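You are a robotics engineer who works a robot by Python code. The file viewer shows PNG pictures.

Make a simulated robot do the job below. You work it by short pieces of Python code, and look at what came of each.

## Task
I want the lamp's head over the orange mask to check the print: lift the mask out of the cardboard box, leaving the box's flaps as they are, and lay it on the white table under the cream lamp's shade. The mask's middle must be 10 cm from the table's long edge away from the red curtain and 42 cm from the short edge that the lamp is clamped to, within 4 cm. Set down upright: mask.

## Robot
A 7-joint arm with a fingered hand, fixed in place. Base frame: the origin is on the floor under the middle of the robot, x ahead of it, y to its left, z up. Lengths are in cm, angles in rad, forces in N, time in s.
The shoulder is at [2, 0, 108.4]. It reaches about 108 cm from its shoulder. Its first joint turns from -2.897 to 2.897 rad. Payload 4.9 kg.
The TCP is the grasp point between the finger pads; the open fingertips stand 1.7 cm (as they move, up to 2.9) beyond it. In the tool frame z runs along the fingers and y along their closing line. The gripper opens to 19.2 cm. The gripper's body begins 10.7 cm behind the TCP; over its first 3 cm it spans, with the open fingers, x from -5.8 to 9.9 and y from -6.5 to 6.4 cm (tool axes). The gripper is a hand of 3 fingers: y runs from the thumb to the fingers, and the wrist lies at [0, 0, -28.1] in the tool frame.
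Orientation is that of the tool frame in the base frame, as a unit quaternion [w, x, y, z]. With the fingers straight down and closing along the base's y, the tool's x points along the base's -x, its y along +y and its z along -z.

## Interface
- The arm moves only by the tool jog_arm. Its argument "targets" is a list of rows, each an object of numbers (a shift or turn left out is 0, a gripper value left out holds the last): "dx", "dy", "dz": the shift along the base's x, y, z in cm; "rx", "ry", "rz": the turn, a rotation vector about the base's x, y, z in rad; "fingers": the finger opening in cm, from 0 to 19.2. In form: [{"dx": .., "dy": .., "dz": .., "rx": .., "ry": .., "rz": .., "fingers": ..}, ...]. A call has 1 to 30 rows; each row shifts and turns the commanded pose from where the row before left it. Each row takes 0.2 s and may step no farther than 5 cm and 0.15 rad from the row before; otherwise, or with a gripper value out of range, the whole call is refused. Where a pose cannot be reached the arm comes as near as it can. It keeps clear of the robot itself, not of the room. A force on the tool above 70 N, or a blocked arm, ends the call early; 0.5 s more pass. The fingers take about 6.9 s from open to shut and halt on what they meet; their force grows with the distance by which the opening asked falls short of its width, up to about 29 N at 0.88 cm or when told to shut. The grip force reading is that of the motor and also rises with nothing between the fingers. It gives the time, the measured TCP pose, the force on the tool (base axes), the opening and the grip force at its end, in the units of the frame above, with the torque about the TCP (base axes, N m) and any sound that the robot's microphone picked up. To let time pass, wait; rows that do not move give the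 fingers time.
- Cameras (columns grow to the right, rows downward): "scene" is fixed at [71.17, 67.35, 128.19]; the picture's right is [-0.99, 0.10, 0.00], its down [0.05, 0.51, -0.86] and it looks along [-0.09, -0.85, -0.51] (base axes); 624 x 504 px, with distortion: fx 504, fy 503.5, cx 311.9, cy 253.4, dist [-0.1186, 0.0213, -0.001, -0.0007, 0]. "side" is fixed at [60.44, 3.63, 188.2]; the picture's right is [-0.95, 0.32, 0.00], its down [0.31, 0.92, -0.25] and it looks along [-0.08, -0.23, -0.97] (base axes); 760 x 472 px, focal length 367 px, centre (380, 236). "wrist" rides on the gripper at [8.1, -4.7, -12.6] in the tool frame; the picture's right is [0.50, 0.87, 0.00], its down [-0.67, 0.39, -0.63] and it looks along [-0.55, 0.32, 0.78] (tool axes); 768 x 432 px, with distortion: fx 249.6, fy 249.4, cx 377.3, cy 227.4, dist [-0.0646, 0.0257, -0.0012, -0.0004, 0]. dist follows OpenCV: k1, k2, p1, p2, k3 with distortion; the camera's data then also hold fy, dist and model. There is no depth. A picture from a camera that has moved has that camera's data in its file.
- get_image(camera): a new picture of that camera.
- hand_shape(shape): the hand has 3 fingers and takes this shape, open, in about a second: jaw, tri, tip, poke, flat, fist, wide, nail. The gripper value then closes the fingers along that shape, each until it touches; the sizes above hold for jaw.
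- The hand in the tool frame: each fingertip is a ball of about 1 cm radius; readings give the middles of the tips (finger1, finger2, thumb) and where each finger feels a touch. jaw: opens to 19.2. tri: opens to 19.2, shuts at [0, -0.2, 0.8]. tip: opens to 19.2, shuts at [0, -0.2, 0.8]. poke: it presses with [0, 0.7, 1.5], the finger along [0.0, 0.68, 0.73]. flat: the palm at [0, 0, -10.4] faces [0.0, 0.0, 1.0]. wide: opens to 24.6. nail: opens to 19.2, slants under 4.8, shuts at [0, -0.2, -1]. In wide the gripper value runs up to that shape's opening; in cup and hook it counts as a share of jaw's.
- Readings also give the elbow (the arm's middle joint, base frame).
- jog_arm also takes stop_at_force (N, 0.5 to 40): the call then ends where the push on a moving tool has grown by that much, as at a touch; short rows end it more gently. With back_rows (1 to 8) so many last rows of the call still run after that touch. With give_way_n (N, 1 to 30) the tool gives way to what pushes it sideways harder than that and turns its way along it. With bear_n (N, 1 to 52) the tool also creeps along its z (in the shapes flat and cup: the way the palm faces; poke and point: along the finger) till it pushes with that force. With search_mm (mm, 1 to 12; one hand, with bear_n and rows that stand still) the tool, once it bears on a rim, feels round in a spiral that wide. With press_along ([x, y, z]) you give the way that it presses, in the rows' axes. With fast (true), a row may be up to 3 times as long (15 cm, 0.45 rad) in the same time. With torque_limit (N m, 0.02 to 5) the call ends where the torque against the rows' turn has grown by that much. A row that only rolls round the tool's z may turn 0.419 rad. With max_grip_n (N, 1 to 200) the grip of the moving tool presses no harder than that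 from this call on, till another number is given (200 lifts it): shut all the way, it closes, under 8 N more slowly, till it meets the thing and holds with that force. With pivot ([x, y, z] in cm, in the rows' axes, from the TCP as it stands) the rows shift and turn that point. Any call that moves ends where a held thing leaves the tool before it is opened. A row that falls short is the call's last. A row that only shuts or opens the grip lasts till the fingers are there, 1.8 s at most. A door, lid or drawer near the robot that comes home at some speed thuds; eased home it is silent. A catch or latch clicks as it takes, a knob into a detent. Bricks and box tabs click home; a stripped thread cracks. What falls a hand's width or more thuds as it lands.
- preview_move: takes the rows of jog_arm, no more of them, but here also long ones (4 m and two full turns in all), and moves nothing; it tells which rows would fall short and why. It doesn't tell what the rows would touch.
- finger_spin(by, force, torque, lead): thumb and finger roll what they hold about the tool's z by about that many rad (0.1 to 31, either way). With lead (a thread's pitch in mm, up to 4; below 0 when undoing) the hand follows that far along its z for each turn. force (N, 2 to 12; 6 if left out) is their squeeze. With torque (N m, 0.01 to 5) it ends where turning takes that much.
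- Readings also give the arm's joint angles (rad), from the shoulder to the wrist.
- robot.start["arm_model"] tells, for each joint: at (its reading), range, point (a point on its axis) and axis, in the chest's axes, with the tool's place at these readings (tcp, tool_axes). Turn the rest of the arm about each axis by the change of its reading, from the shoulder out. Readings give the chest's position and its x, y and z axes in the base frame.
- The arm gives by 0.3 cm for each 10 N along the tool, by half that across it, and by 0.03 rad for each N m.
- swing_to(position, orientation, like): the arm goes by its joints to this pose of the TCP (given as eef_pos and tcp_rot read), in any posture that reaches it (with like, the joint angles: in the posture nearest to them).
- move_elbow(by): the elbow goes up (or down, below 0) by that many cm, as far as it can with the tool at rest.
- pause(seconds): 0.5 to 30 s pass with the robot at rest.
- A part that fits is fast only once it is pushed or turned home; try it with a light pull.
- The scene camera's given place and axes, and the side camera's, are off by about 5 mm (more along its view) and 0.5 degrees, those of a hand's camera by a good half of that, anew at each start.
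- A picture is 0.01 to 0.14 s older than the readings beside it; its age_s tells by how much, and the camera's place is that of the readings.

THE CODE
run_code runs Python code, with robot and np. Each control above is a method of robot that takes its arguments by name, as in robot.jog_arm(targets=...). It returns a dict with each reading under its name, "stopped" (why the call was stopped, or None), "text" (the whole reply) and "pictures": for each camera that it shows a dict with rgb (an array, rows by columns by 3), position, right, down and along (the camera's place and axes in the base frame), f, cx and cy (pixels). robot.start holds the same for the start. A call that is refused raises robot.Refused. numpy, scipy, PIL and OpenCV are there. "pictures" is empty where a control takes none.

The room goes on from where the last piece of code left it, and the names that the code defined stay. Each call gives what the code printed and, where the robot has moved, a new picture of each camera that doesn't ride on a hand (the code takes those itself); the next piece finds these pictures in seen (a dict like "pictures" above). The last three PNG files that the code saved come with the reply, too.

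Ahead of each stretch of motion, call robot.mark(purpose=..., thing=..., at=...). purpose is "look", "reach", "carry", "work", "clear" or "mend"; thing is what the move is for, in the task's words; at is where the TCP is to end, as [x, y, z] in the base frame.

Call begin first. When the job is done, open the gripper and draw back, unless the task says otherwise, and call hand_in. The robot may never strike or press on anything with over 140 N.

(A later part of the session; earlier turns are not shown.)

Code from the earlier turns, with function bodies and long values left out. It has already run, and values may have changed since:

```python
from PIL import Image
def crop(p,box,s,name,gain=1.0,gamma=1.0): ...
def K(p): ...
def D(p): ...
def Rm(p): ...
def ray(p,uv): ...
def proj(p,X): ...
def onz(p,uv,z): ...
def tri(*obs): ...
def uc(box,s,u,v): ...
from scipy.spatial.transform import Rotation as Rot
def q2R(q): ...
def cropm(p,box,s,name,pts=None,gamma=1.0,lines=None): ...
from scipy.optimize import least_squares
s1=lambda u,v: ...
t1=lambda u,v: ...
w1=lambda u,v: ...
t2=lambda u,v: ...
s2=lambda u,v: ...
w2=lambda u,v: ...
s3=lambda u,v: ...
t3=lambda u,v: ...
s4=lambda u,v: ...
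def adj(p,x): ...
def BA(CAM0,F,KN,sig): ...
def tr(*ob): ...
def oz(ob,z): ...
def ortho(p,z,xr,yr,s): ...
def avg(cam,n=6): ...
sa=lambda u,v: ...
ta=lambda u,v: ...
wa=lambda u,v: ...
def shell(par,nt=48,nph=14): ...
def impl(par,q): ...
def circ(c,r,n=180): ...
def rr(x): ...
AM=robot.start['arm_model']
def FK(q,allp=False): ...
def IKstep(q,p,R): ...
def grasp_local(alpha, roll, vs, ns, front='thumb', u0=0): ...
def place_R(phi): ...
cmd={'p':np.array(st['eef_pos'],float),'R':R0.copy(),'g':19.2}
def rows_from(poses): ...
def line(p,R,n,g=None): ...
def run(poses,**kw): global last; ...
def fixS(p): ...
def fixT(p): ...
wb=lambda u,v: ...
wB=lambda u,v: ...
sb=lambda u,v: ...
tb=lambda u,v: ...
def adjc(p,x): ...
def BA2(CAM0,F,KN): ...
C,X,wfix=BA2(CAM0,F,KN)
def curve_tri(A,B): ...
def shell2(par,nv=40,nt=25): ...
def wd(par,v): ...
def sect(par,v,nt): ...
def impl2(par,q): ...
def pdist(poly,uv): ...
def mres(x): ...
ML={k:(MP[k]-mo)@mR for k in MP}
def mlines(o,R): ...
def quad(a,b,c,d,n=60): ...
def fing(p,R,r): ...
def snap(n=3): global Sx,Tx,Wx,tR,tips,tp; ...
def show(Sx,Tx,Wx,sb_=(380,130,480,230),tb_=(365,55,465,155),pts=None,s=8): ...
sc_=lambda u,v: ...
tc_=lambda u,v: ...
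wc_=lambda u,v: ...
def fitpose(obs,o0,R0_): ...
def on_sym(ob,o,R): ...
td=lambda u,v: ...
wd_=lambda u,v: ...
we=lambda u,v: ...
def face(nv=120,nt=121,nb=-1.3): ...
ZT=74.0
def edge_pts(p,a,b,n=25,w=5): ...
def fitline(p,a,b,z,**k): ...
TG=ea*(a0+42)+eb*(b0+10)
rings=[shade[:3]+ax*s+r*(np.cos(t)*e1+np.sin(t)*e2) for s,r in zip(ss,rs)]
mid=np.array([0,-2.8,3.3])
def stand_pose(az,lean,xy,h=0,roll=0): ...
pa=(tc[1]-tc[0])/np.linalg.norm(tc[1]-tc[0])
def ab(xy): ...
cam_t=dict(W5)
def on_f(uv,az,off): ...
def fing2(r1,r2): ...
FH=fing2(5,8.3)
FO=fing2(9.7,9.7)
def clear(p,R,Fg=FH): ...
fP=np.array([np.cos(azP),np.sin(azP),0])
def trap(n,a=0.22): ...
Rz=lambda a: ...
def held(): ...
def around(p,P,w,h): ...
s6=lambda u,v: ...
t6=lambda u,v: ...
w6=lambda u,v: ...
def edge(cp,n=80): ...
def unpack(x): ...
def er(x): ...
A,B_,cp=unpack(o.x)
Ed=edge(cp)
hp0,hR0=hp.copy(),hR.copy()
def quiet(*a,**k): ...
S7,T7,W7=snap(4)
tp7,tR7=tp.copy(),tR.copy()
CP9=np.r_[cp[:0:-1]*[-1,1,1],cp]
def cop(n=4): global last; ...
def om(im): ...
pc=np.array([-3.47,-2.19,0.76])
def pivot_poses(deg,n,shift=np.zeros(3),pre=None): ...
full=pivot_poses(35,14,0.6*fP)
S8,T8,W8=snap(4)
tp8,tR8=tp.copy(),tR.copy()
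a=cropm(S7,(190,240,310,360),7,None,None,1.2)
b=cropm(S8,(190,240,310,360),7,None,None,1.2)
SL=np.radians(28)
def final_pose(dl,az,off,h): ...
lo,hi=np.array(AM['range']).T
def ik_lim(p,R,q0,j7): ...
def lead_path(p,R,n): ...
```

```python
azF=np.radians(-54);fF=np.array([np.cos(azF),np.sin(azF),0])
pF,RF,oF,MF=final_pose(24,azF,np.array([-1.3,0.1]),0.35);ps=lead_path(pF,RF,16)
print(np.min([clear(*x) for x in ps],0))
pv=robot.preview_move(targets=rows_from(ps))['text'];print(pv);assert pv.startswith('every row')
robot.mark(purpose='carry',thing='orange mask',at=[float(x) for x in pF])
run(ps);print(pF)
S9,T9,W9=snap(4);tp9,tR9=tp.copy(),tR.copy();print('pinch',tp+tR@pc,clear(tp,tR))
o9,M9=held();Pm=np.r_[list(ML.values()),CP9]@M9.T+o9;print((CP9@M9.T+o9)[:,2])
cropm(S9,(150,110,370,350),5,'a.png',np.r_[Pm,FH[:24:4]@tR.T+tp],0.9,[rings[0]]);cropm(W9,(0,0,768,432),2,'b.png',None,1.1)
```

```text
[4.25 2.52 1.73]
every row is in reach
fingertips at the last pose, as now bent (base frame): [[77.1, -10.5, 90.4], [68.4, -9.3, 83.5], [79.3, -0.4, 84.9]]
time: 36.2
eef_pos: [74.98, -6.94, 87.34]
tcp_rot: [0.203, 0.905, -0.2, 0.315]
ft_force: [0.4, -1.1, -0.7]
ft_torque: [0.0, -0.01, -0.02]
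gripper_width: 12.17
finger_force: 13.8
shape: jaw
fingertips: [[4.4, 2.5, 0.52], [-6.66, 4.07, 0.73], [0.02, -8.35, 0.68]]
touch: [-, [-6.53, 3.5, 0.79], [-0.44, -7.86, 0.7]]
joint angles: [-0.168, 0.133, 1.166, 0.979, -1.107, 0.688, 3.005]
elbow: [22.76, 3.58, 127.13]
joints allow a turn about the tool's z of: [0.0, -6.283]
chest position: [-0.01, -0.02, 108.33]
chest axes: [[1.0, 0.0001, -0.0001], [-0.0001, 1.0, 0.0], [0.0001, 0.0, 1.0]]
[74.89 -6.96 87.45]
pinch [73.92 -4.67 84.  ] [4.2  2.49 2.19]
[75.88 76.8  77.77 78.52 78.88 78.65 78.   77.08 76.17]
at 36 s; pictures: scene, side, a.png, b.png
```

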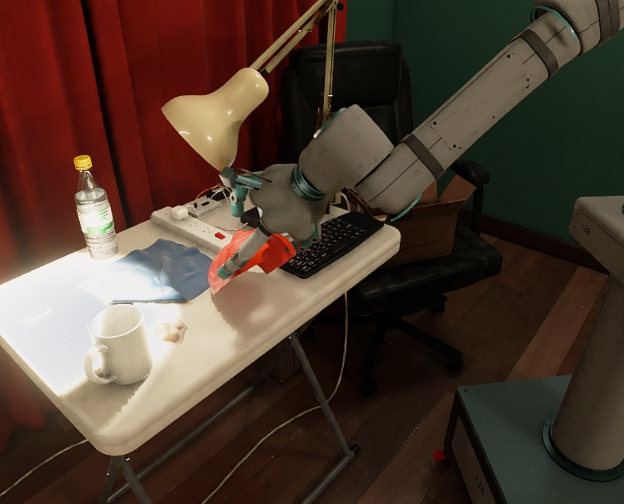

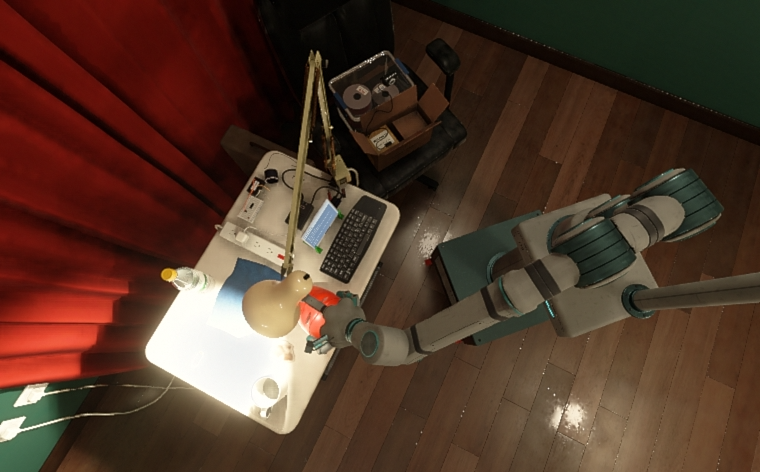

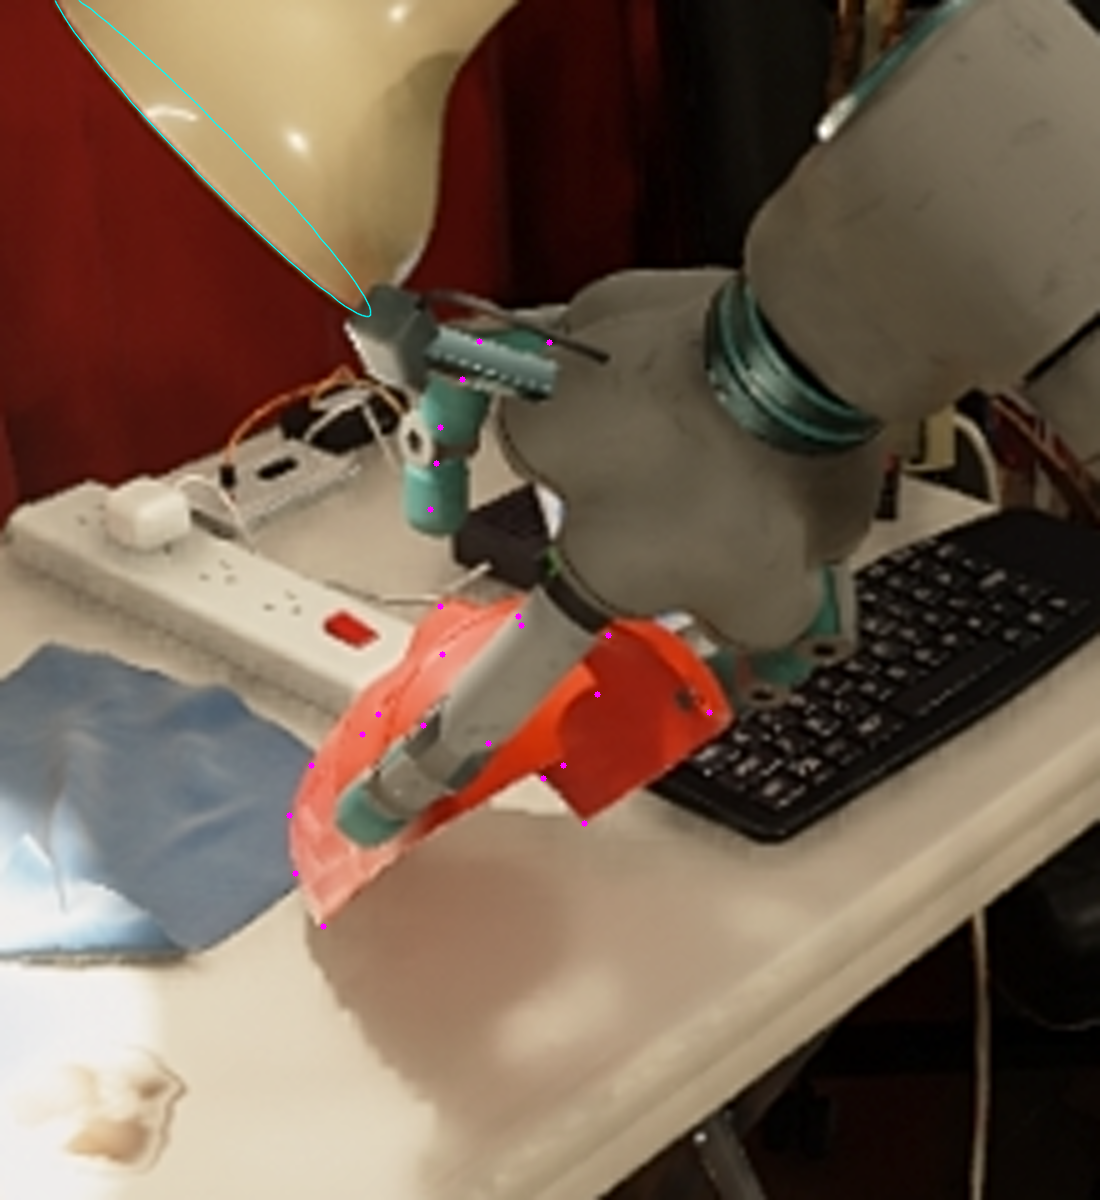

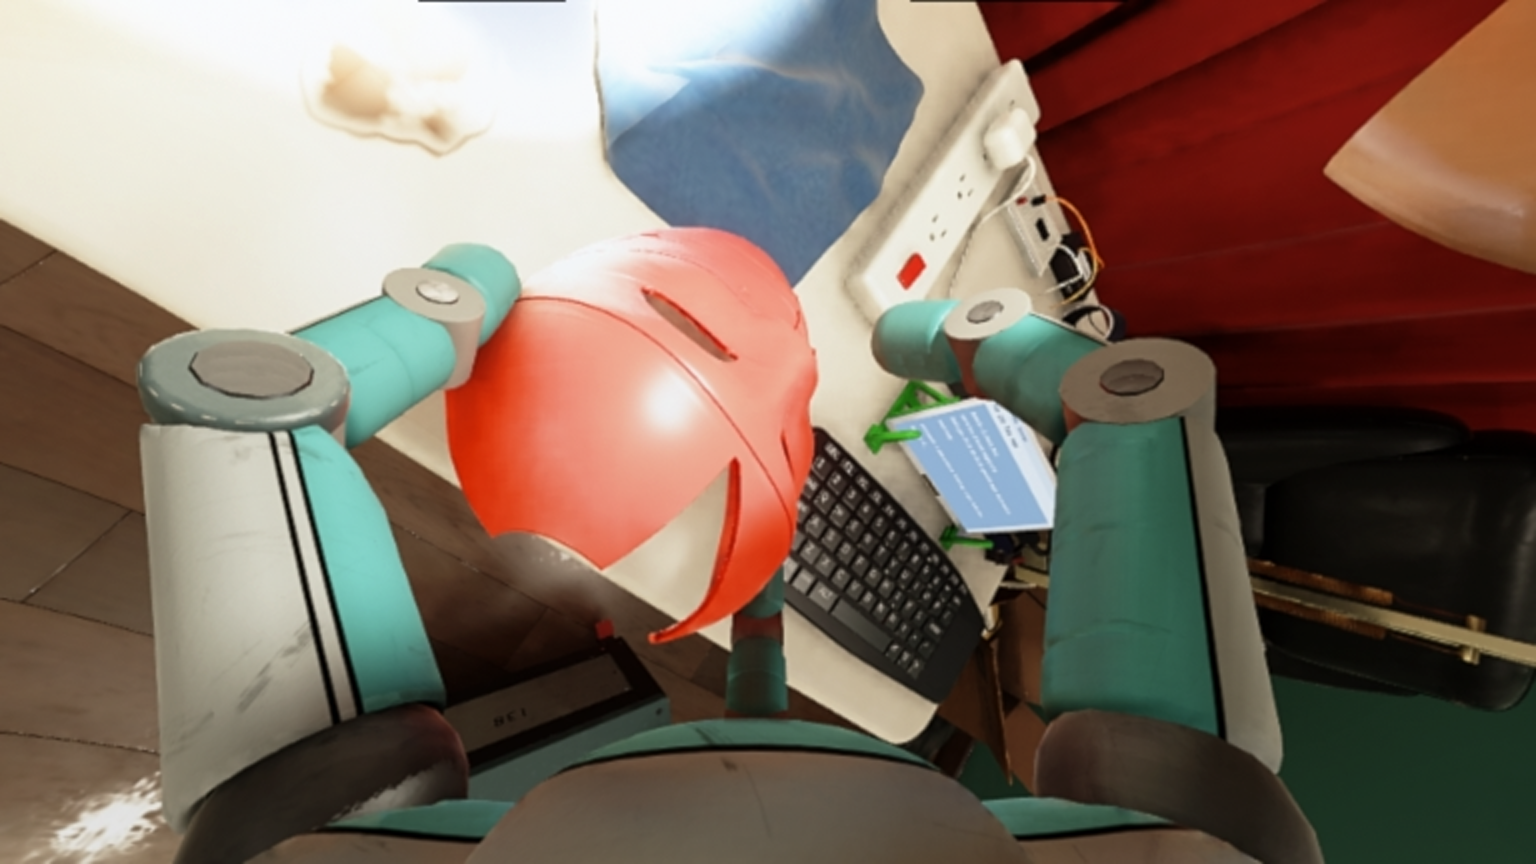

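```python
def omask(im):
    a=im.astype(int);m=(a[...,0]>150)&(a[...,0]-a[...,1]>70);m[:,430:]=False;return m
m0=omask(W9['rgb']);still=lambda n,g=None:[(cmd['p'],cmd['R'],g)]*n
for g in (8,5,3.5):
    quiet(still(3),max_grip_n=g);m=omask(robot.get_image(camera='wrist')['pictures']['wrist']['rgb'])
    ch=(m^m0)[200:].sum();print(g,ch,last['fingertips'],last['touch'])
    if ch>900: break
S10,T10,W10=snap(3)
cropm(S10,(150,110,370,350),5,'a.png',Pm,0.9);cropm(W10,(0,0,768,432),2,'b.png',None,1.1)
```

```text
37.3 [74.98, -6.94, 87.34] [0.1, 0.5, -1.2] [0.0, 0.03, 0.0] 12.52 8.6 None
8 827 [[5.13, 2.87, 0.67], [-6.76, 4.23, 0.74], [0.02, -8.35, 0.68]] [None, [-6.52, 3.44, 0.8], [-0.46, -7.91, 0.77]]
38.4 [74.98, -6.94, 87.34] [-0.8, -0.2, -0.7] [0.0, -0.01, -0.01] 12.81 5.0 None
5 1612 [[5.53, 3.23, 0.71], [-6.64, 4.17, 0.61], [-0.04, -8.51, 0.69]] [None, [-6.51, 3.43, 0.75], [-0.41, -7.87, 0.79]]
at 38 s; pictures: scene, side, a.png, b.png
```

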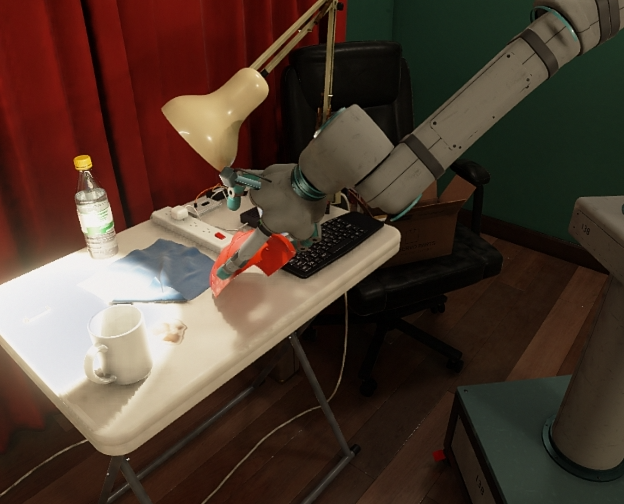

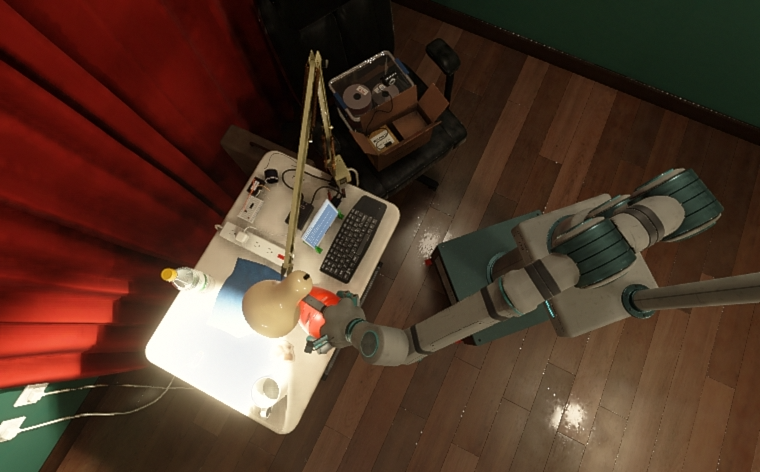

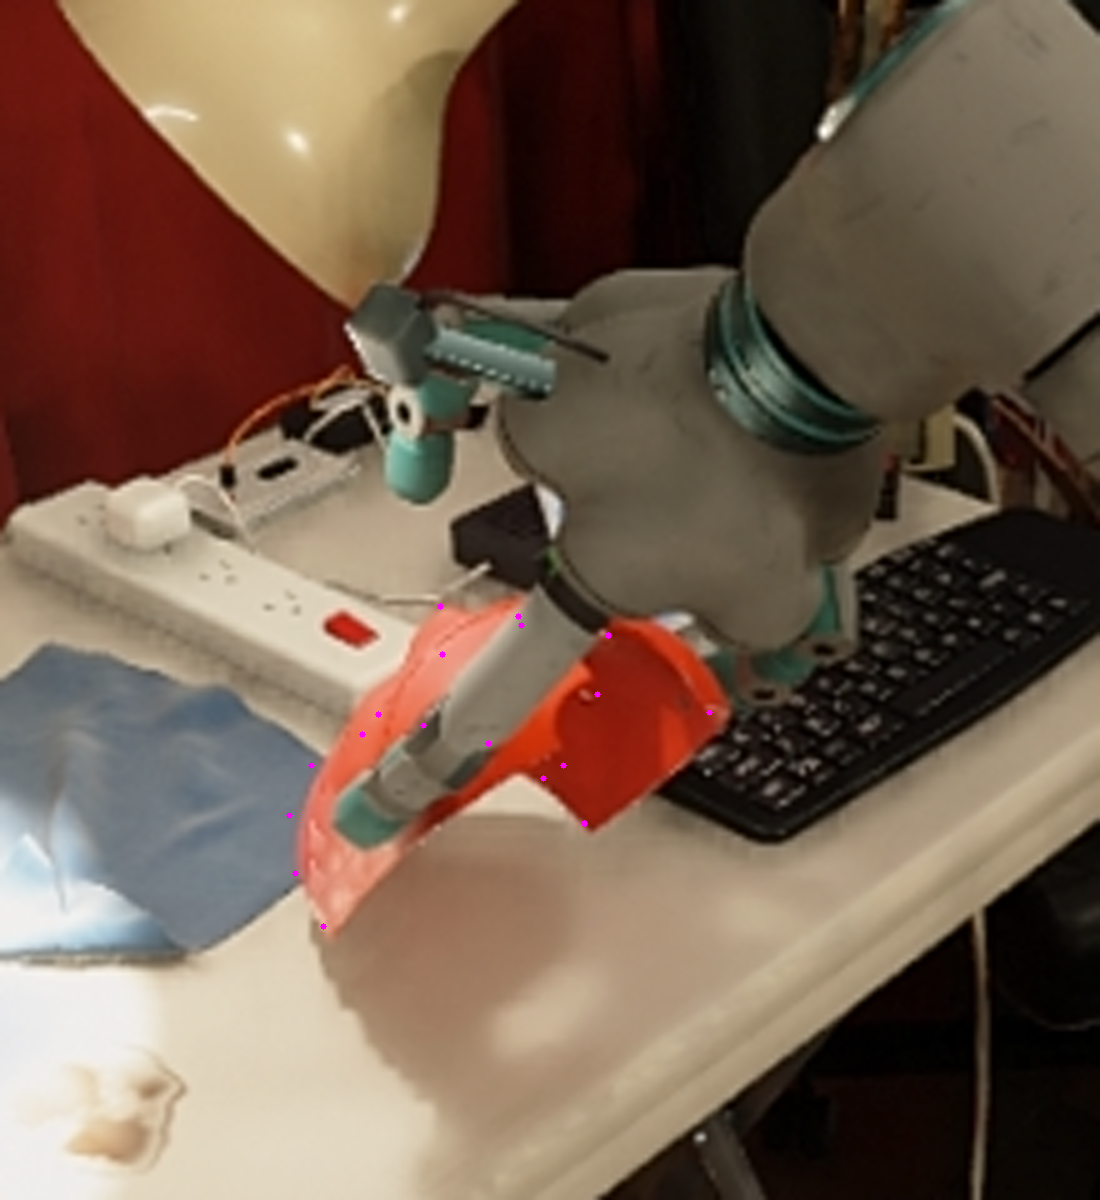

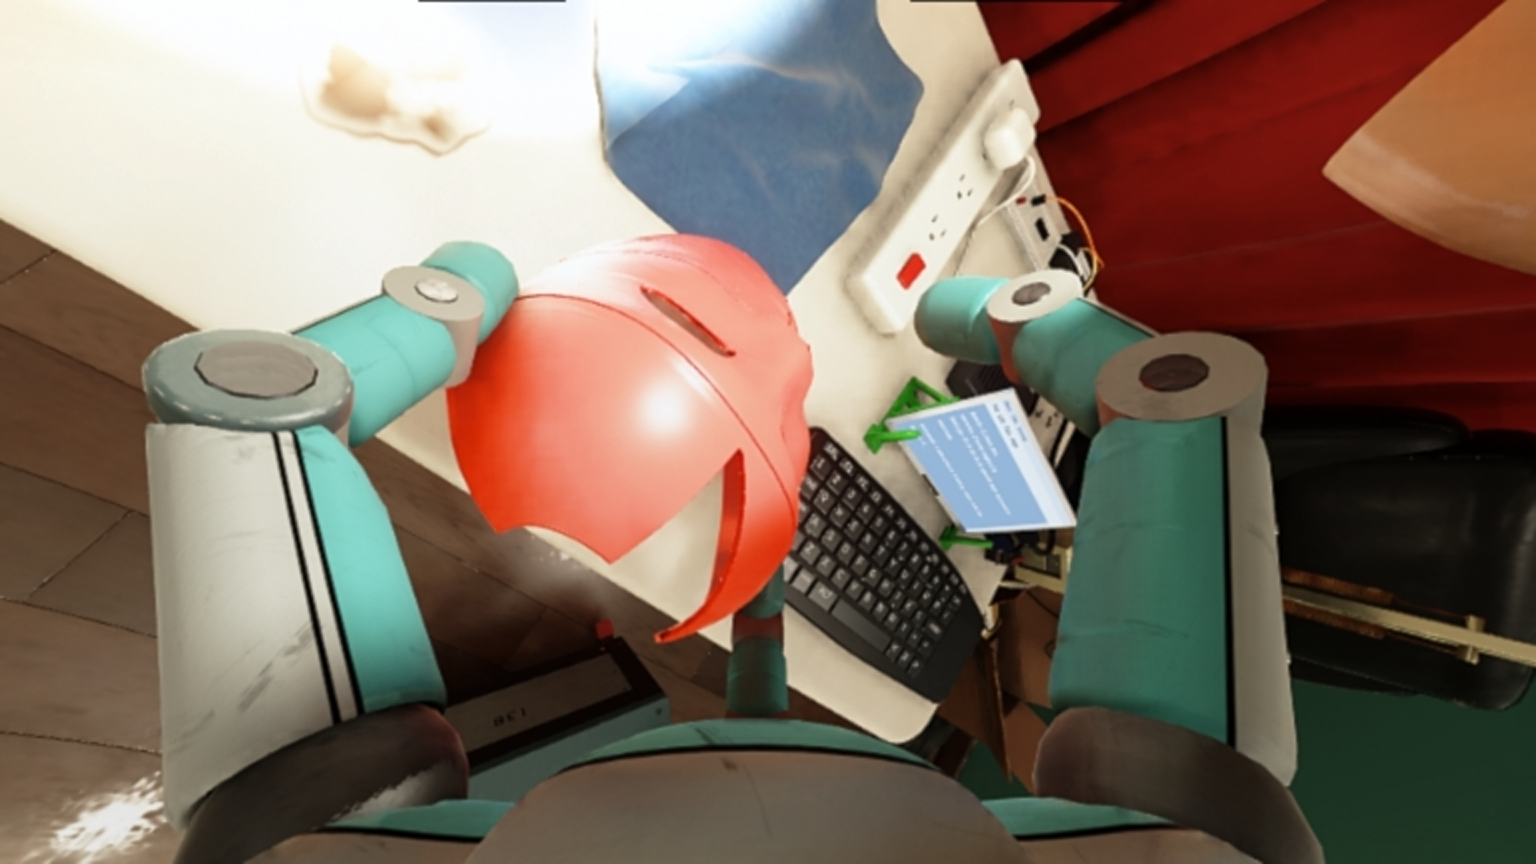

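```python
def horn():
    im=robot.get_image(camera='wrist')['pictures']['wrist']['rgb'];return im
def inhand(dl):
    Q=Rot.from_rotvec(-pa*np.radians(dl)).as_matrix();hR_=hR0@Q;hp_=hp0+hR0@(pc-Q@pc);return hp_,hR_
for dl in (0,5,10,15,20,25,30):
    a_,b_=inhand(dl);print(dl,(proj(cam_t,(np.array([ML['hA'],ML['hB'],ML['notch']])-a_)@b_)*2+.5).round().ravel())
m0=omask(W10['rgb'])
for g in (3.5,2.6):
    quiet(still(3),max_grip_n=g);m=omask(horn())
    ch=(m^m0)[200:].sum();print(g,ch,last['fingertips'],last['touch'])
    if ch>2500: break
S11,T11,W11=snap(3)
cropm(S11,(150,110,370,350),5,'a.png',Pm,0.9);cropm(W11,(0,0,768,432),2,'b.png',None,1.1)
```

```text
0 [589. 577. 480. 541. 726. 463.]
5 [603. 570. 490. 539. 734. 451.]
10 [618. 562. 501. 536. 742. 439.]
15 [633. 553. 514. 531. 748. 428.]
20 [648. 542. 527. 524. 753. 418.]
25 [663. 531. 542. 515. 756. 408.]
30 [678. 518. 558. 506. 759. 398.]
39.1 [74.98, -6.94, 87.36] [0.4, 0.1, -0.7] [0.02, -0.01, -0.02] 13.02 4.0 None
3.5 4462 [[5.73, 3.33, 0.78], [-6.64, 4.17, 0.61], [0.01, -8.57, 0.87]] [None, [-6.49, 3.49, 0.79], [-0.49, -8.02, 0.65]]
at 39 s; pictures: scene, side, a.png, b.png
```

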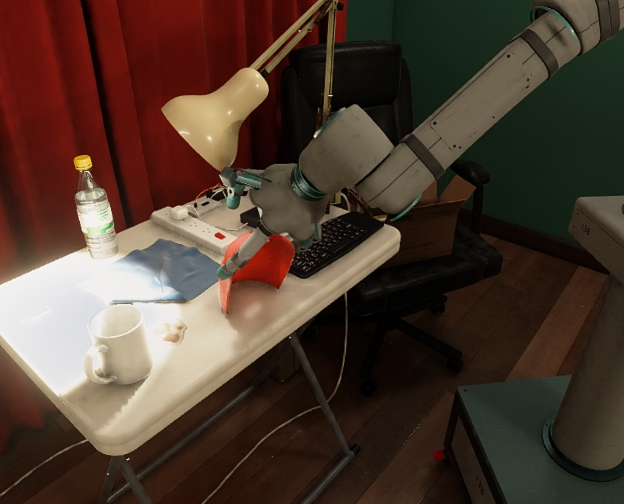

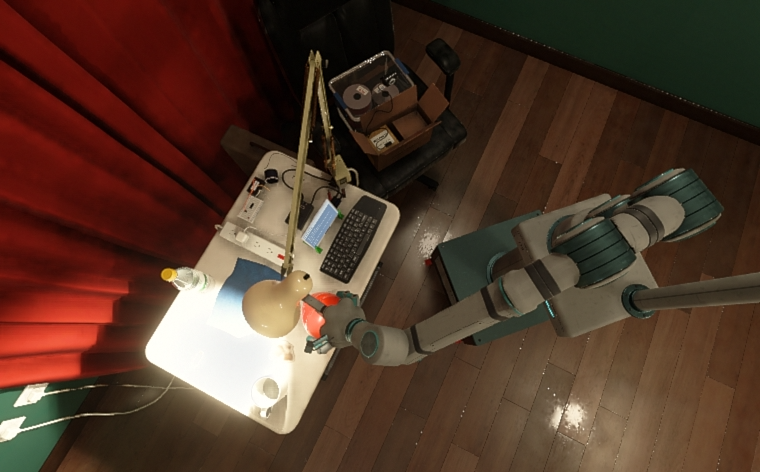

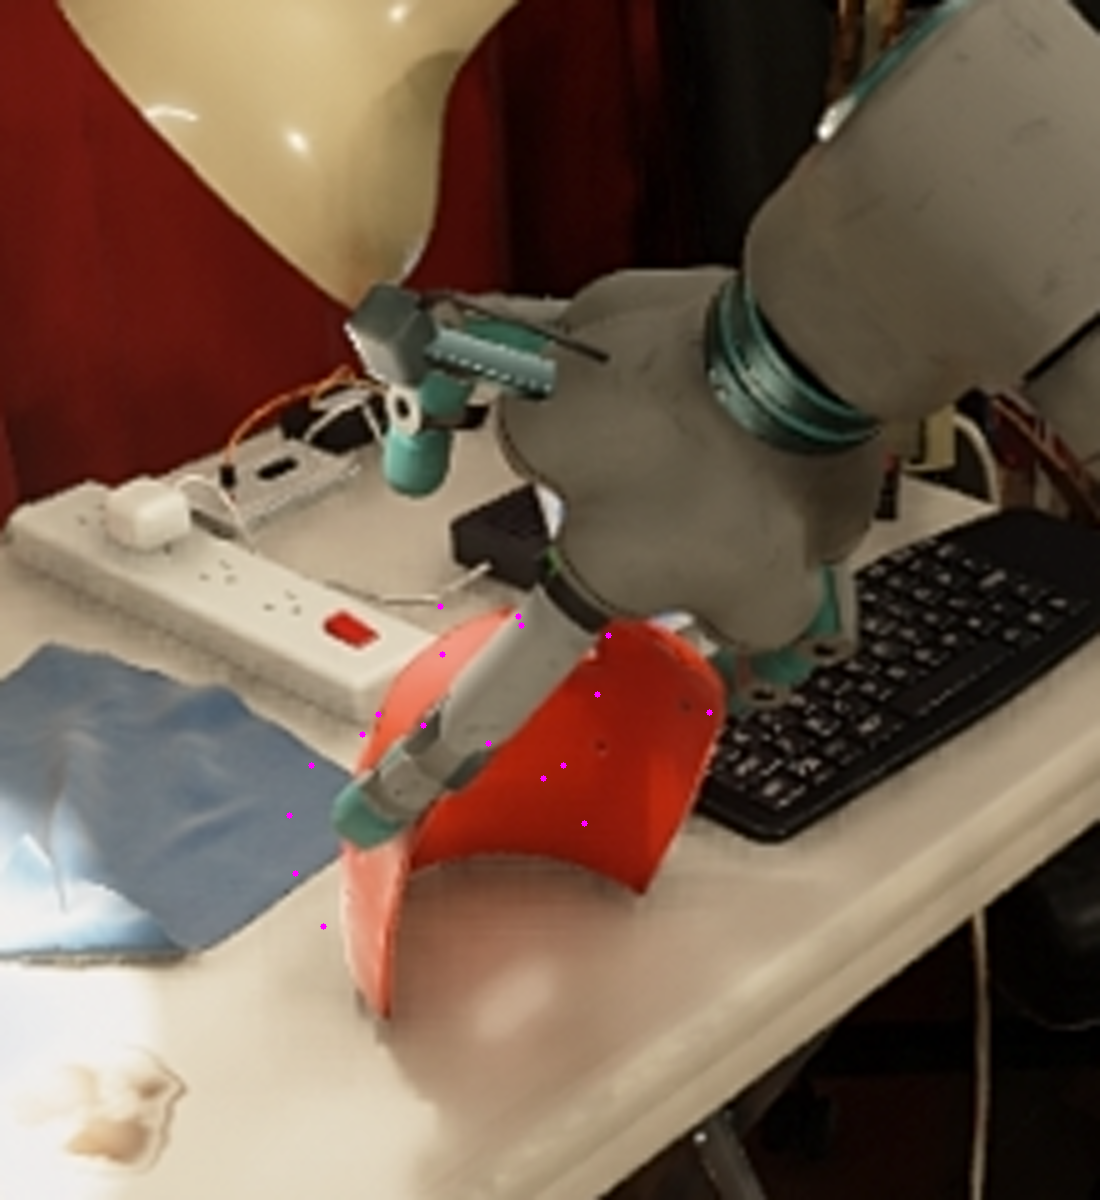

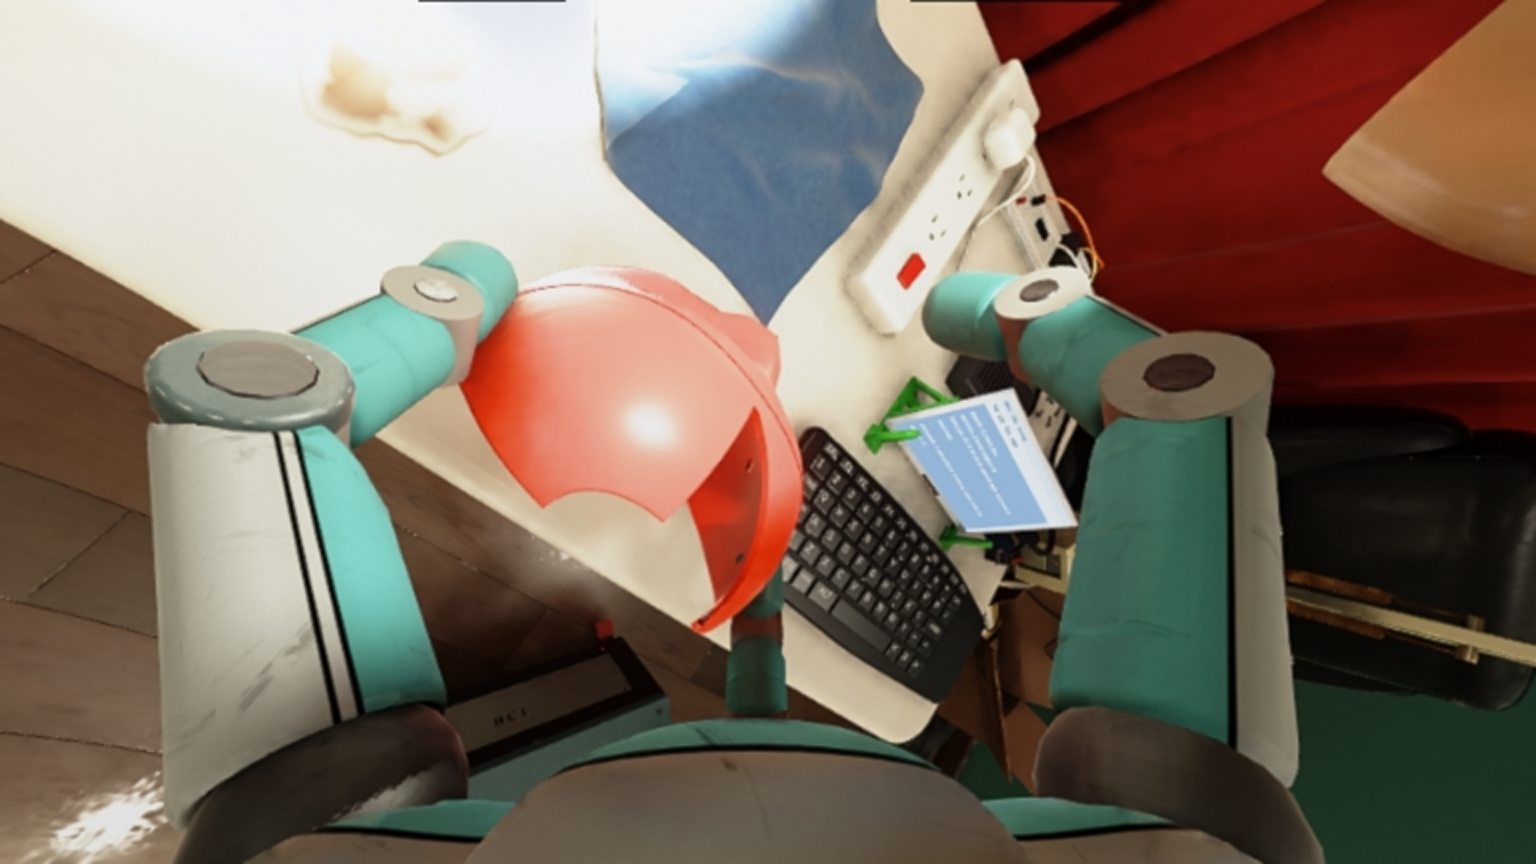

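```python
C['S11'],C['T11'],C['W11']=S11,T11,W11
ML['jL']=cp[-1].copy();ML['jR']=cp[-1]*[-1,1,1]
s11=lambda u,v:('S11',uc((150,110),5,u,v));w11=lambda u,v:('W11',uc((0,0),2,u,v))
a_,b_=inhand(27);M11=tR@b_.T;o11=tp-M11@a_
o11,M11=fitpose({'hA':[w11(664,522)],'hB':[w11(542,509)],'notch':[w11(755,406)],'hC':[w11(694,629)],'jL':[s11(385,1020)],'jR':[s11(643,895)]},o11,M11)
print('lean',np.degrees(np.arctan2(M11[2,2],M11[2,1])),'roll',np.degrees(M11[2,0]));print(CP9@M11.T+o11);print('mid',ab(o11+M11@mid),'pinch in mask',(tp+tR@pc-o11)@M11)
c=cop(5)
cropm(S11,(205,225,305,325),11,'a.png',CP9@M11.T+o11,1.0)
cropm(T11,(280,275,370,365),11,'b.png',CP9@M11.T+o11,1.0)
```

```text
rms 0.94 shift [ 0.16 -0.06 -0.44] turn [-4.53 -0.34 -0.63]
lean 29.551312967676623 roll -0.8191632812195445
[[ 70.75  -9.84  74.17]
 [ 72.43 -11.76  74.11]
 [ 74.65 -13.04  74.17]
 [ 77.19 -13.38  74.18]
 [ 79.41 -12.33  74.28]
 [ 81.12 -10.57  74.11]
 [ 81.62  -8.05  74.04]
 [ 81.12  -5.54  73.96]
 [ 79.84  -3.33  74.01]]
mid [41.25  9.16] pinch in mask [-0.14  1.07  1.6 ]
F [-0.01  0.19  0.31] T [ 1.8  -3.3   1.15] cop [86.23 -9.3 ]
at 42 s; pictures: scene, side, a.png, b.png
```

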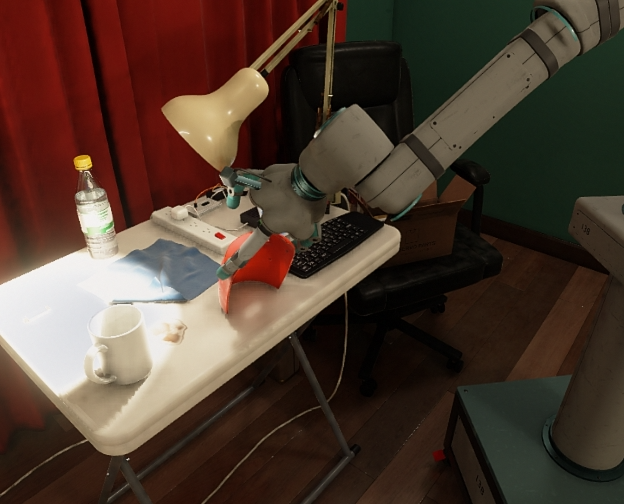

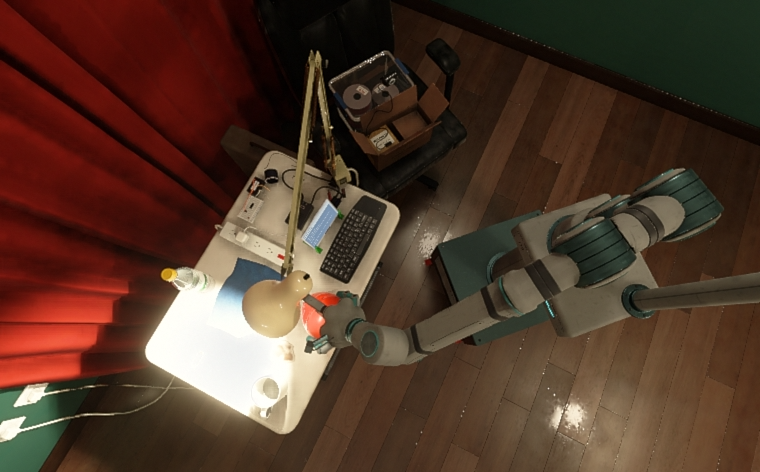

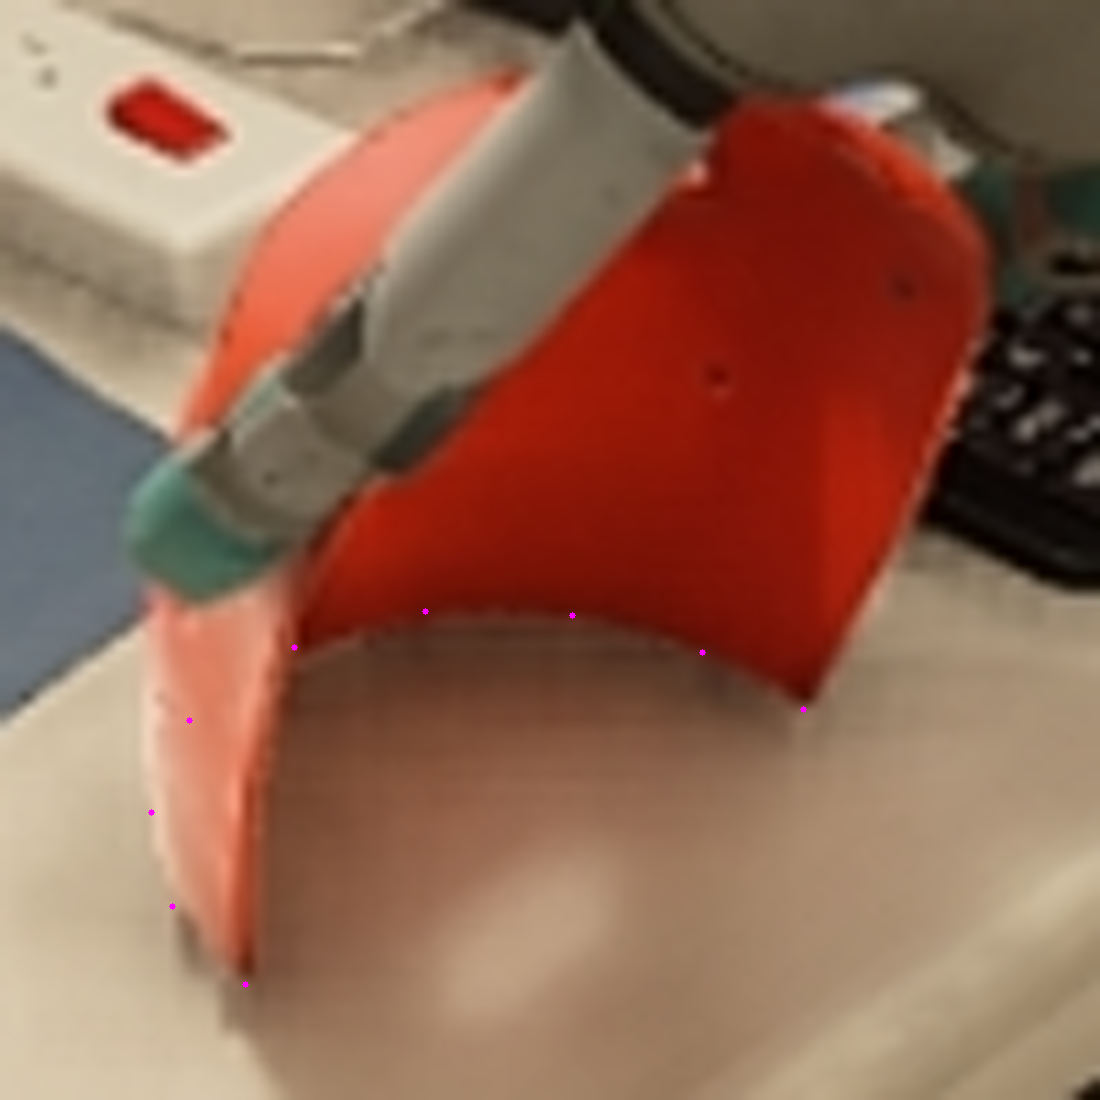

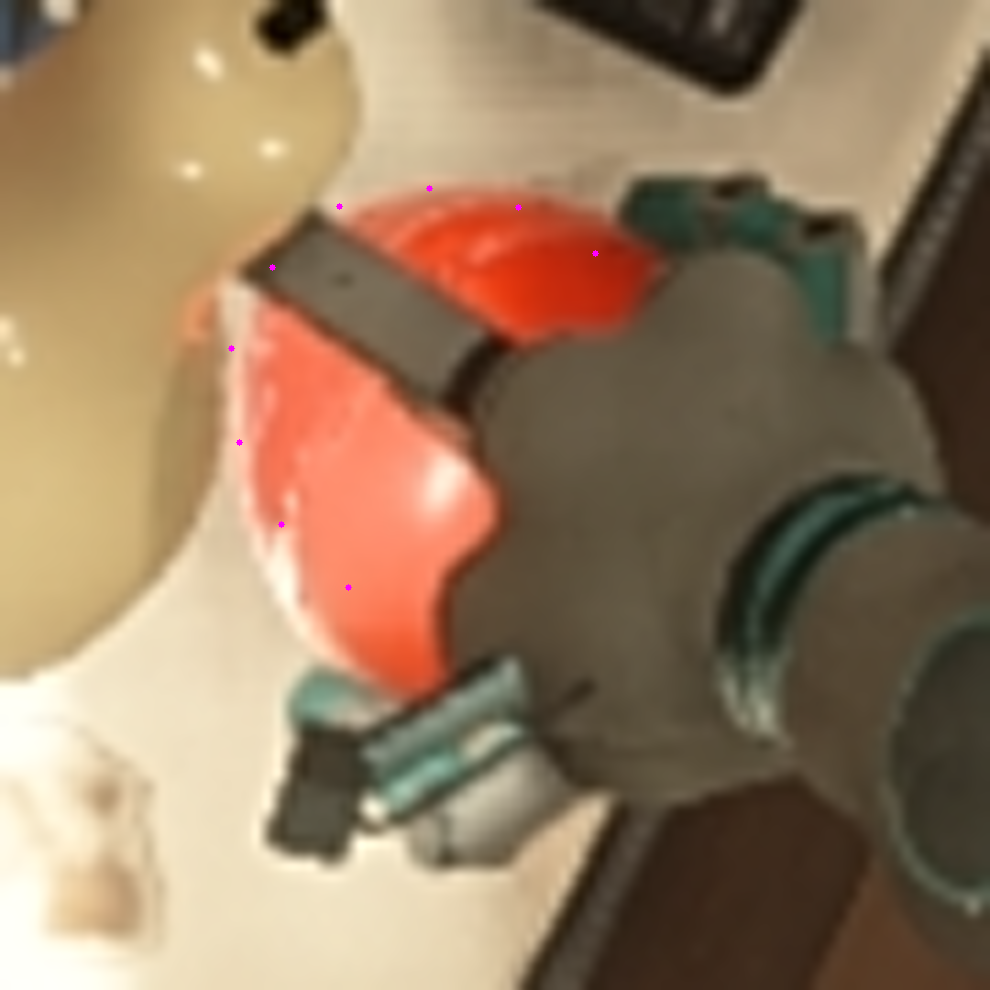

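```python
tg=cmd['p']+[0,0,-0.38]-0.35*fF
robot.mark(purpose='carry',thing='orange mask',at=[float(x) for x in tg])
quiet(line(tg,cmd['R'],5),max_grip_n=5)
c=cop(5)
S12,T12,W12=snap(3);C['S12'],C['W12']=S12,W12
print('pinch',tp+tR@pc)
jm=(o11+M11@(ML['jL']*[0,1,1]))[:2];print('cop ahead of jaw corners',(c-jm)@fF[:2],'lateral',(c-jm)@M11[:2,0])
cropm(S12,(205,225,305,325),11,'a.png',CP9@M11.T+o11,1.0);cropm(W12,(0,0,768,432),2,'b.png',None,1.1)
```

```text
42.9 [74.63, -6.67, 87.0] [-1.3, 1.4, 1.9] [0.07, -0.05, 0.05] 13.01 5.3 None
F [-0.39  0.93  3.83] T [12.8   0.5   3.75] cop [75.82 -6.46]
pinch [73.57 -4.36 83.65]
cop ahead of jaw corners 0.2026038705179571 lateral 0.4984295500476443
at 45 s; pictures: scene, side, a.png, b.png
```

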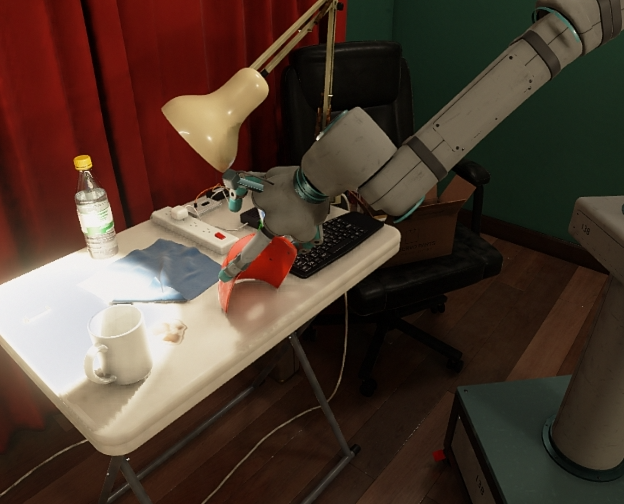

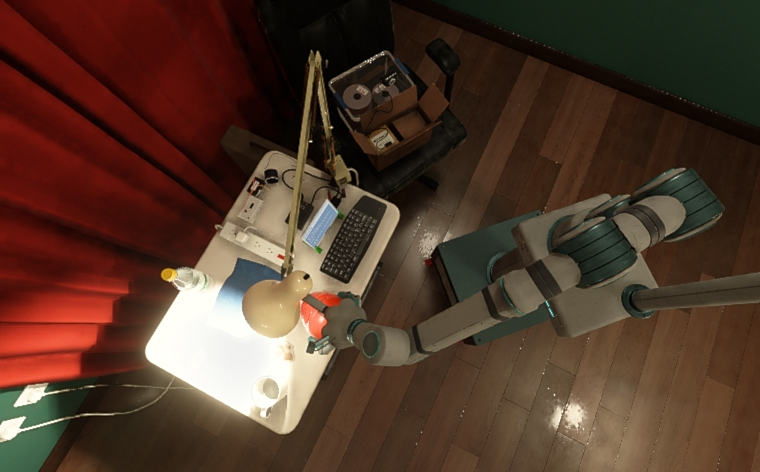

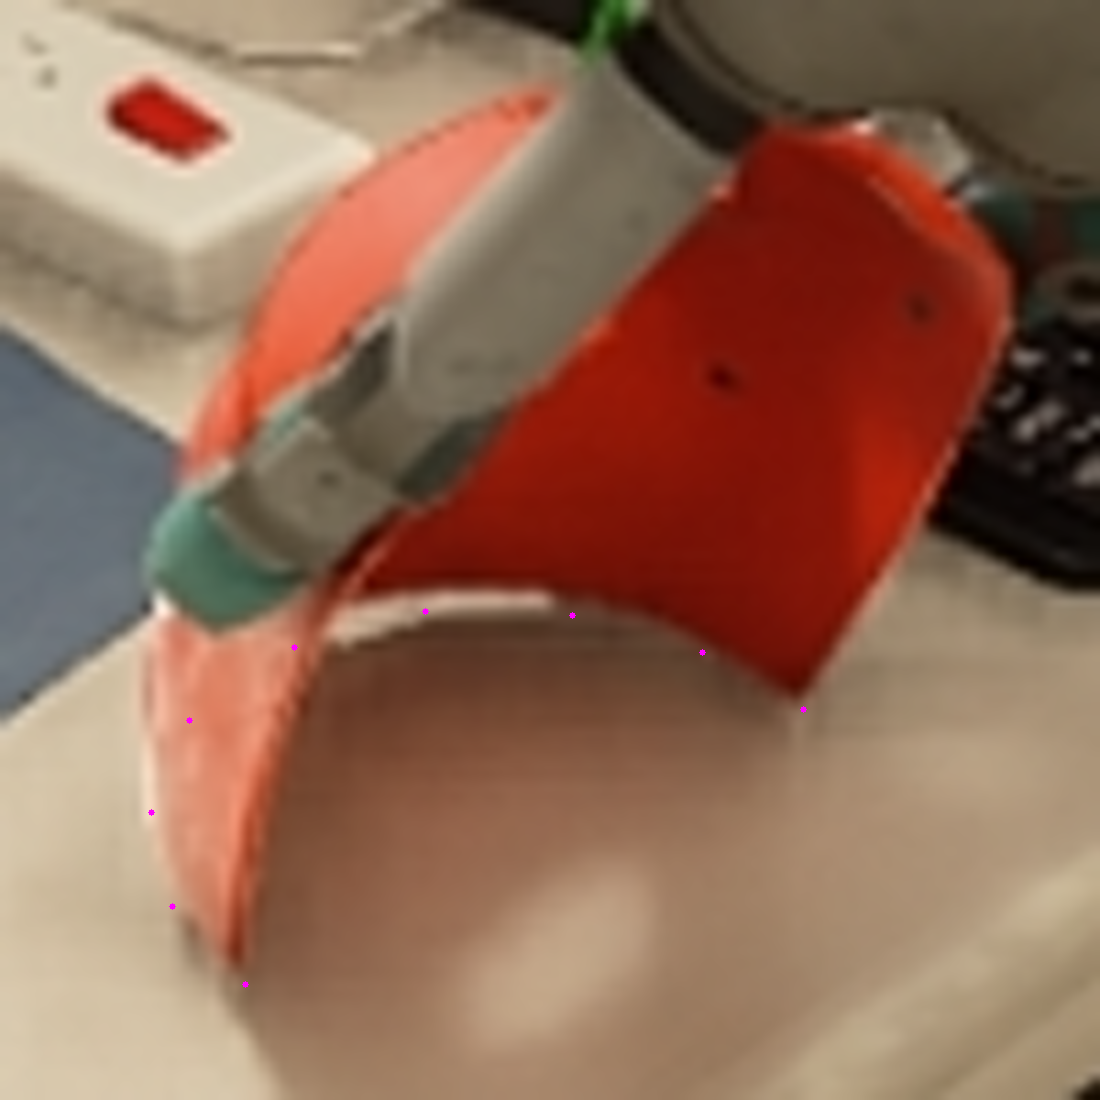

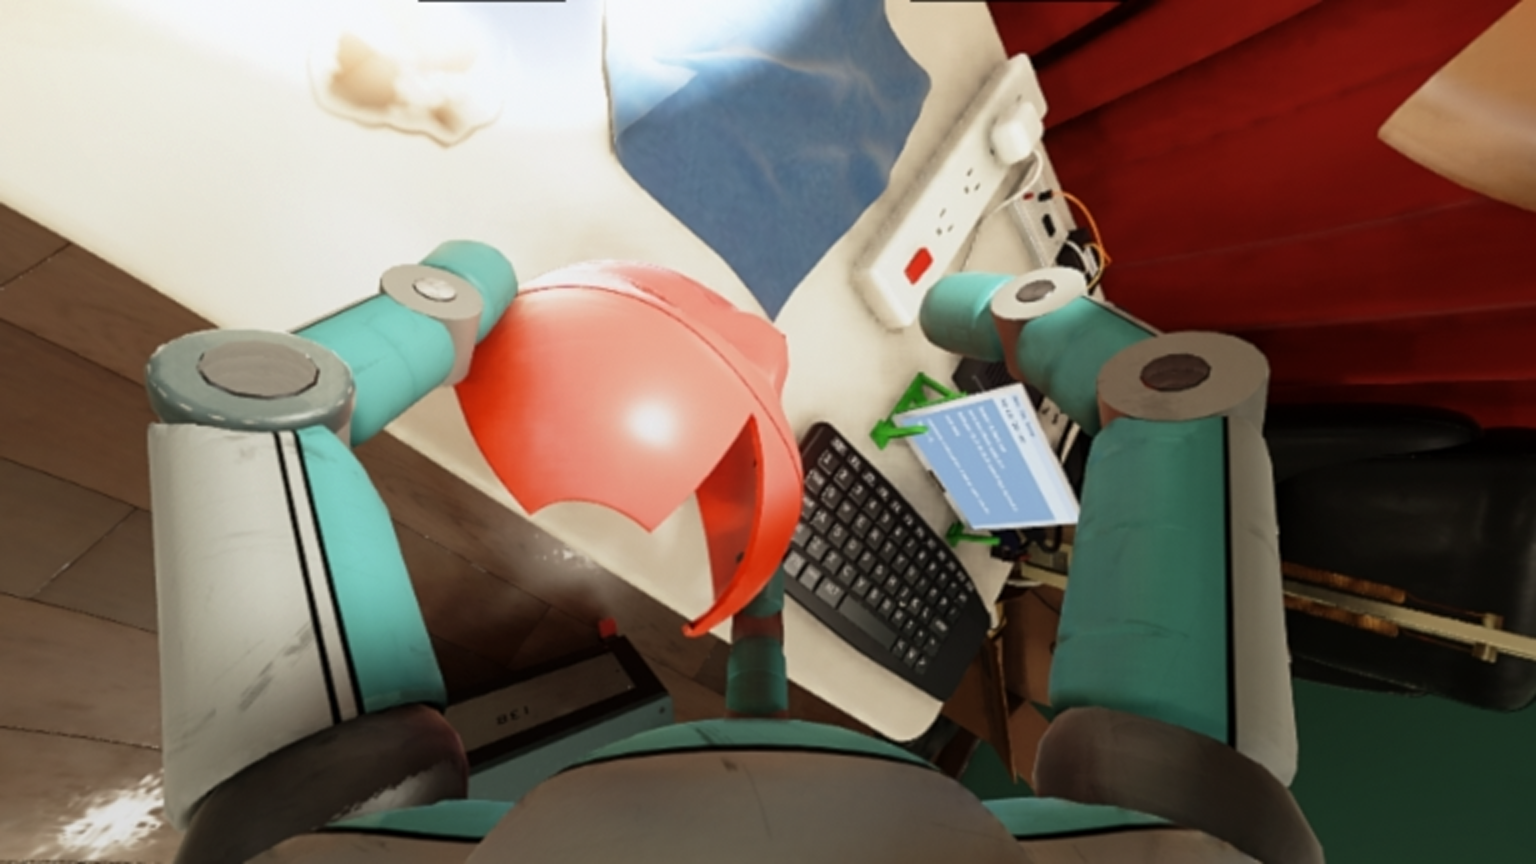

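```python
tg=cmd['p']+[0,0,0.17]+0.6*fF
print(clear(tg+tp-cmd['p'],tR,FO))
robot.mark(purpose='carry',thing='orange mask',at=[float(x) for x in tg])
quiet(line(tg,cmd['R'],5),max_grip_n=2.5)
S13,T13,W13=snap(2);print('pinch',tp+tR@pc,last['touch'])
a=cropm(S11,(205,225,305,325),8,None,CP9@M11.T+o11,1.0);b=cropm(S13,(205,225,305,325),8,None,CP9@M11.T+o11,1.0);Image.fromarray(np.hstack([a,b])).save('a.png');cropm(W13,(0,0,768,432),2,'b.png',None,1.1)
```

```text
[4.21 2.38 1.69]
46.9 [75.03, -7.26, 87.25] [0.2, 0.0, 3.0] [0.11, 0.0, 0.05] 13.27 2.6 None
pinch [73.97 -4.98 83.92] [None, [-6.48, 3.36, 0.79], [-0.46, -7.75, 0.65]]
at 47 s; pictures: scene, side, a.png, b.png
```

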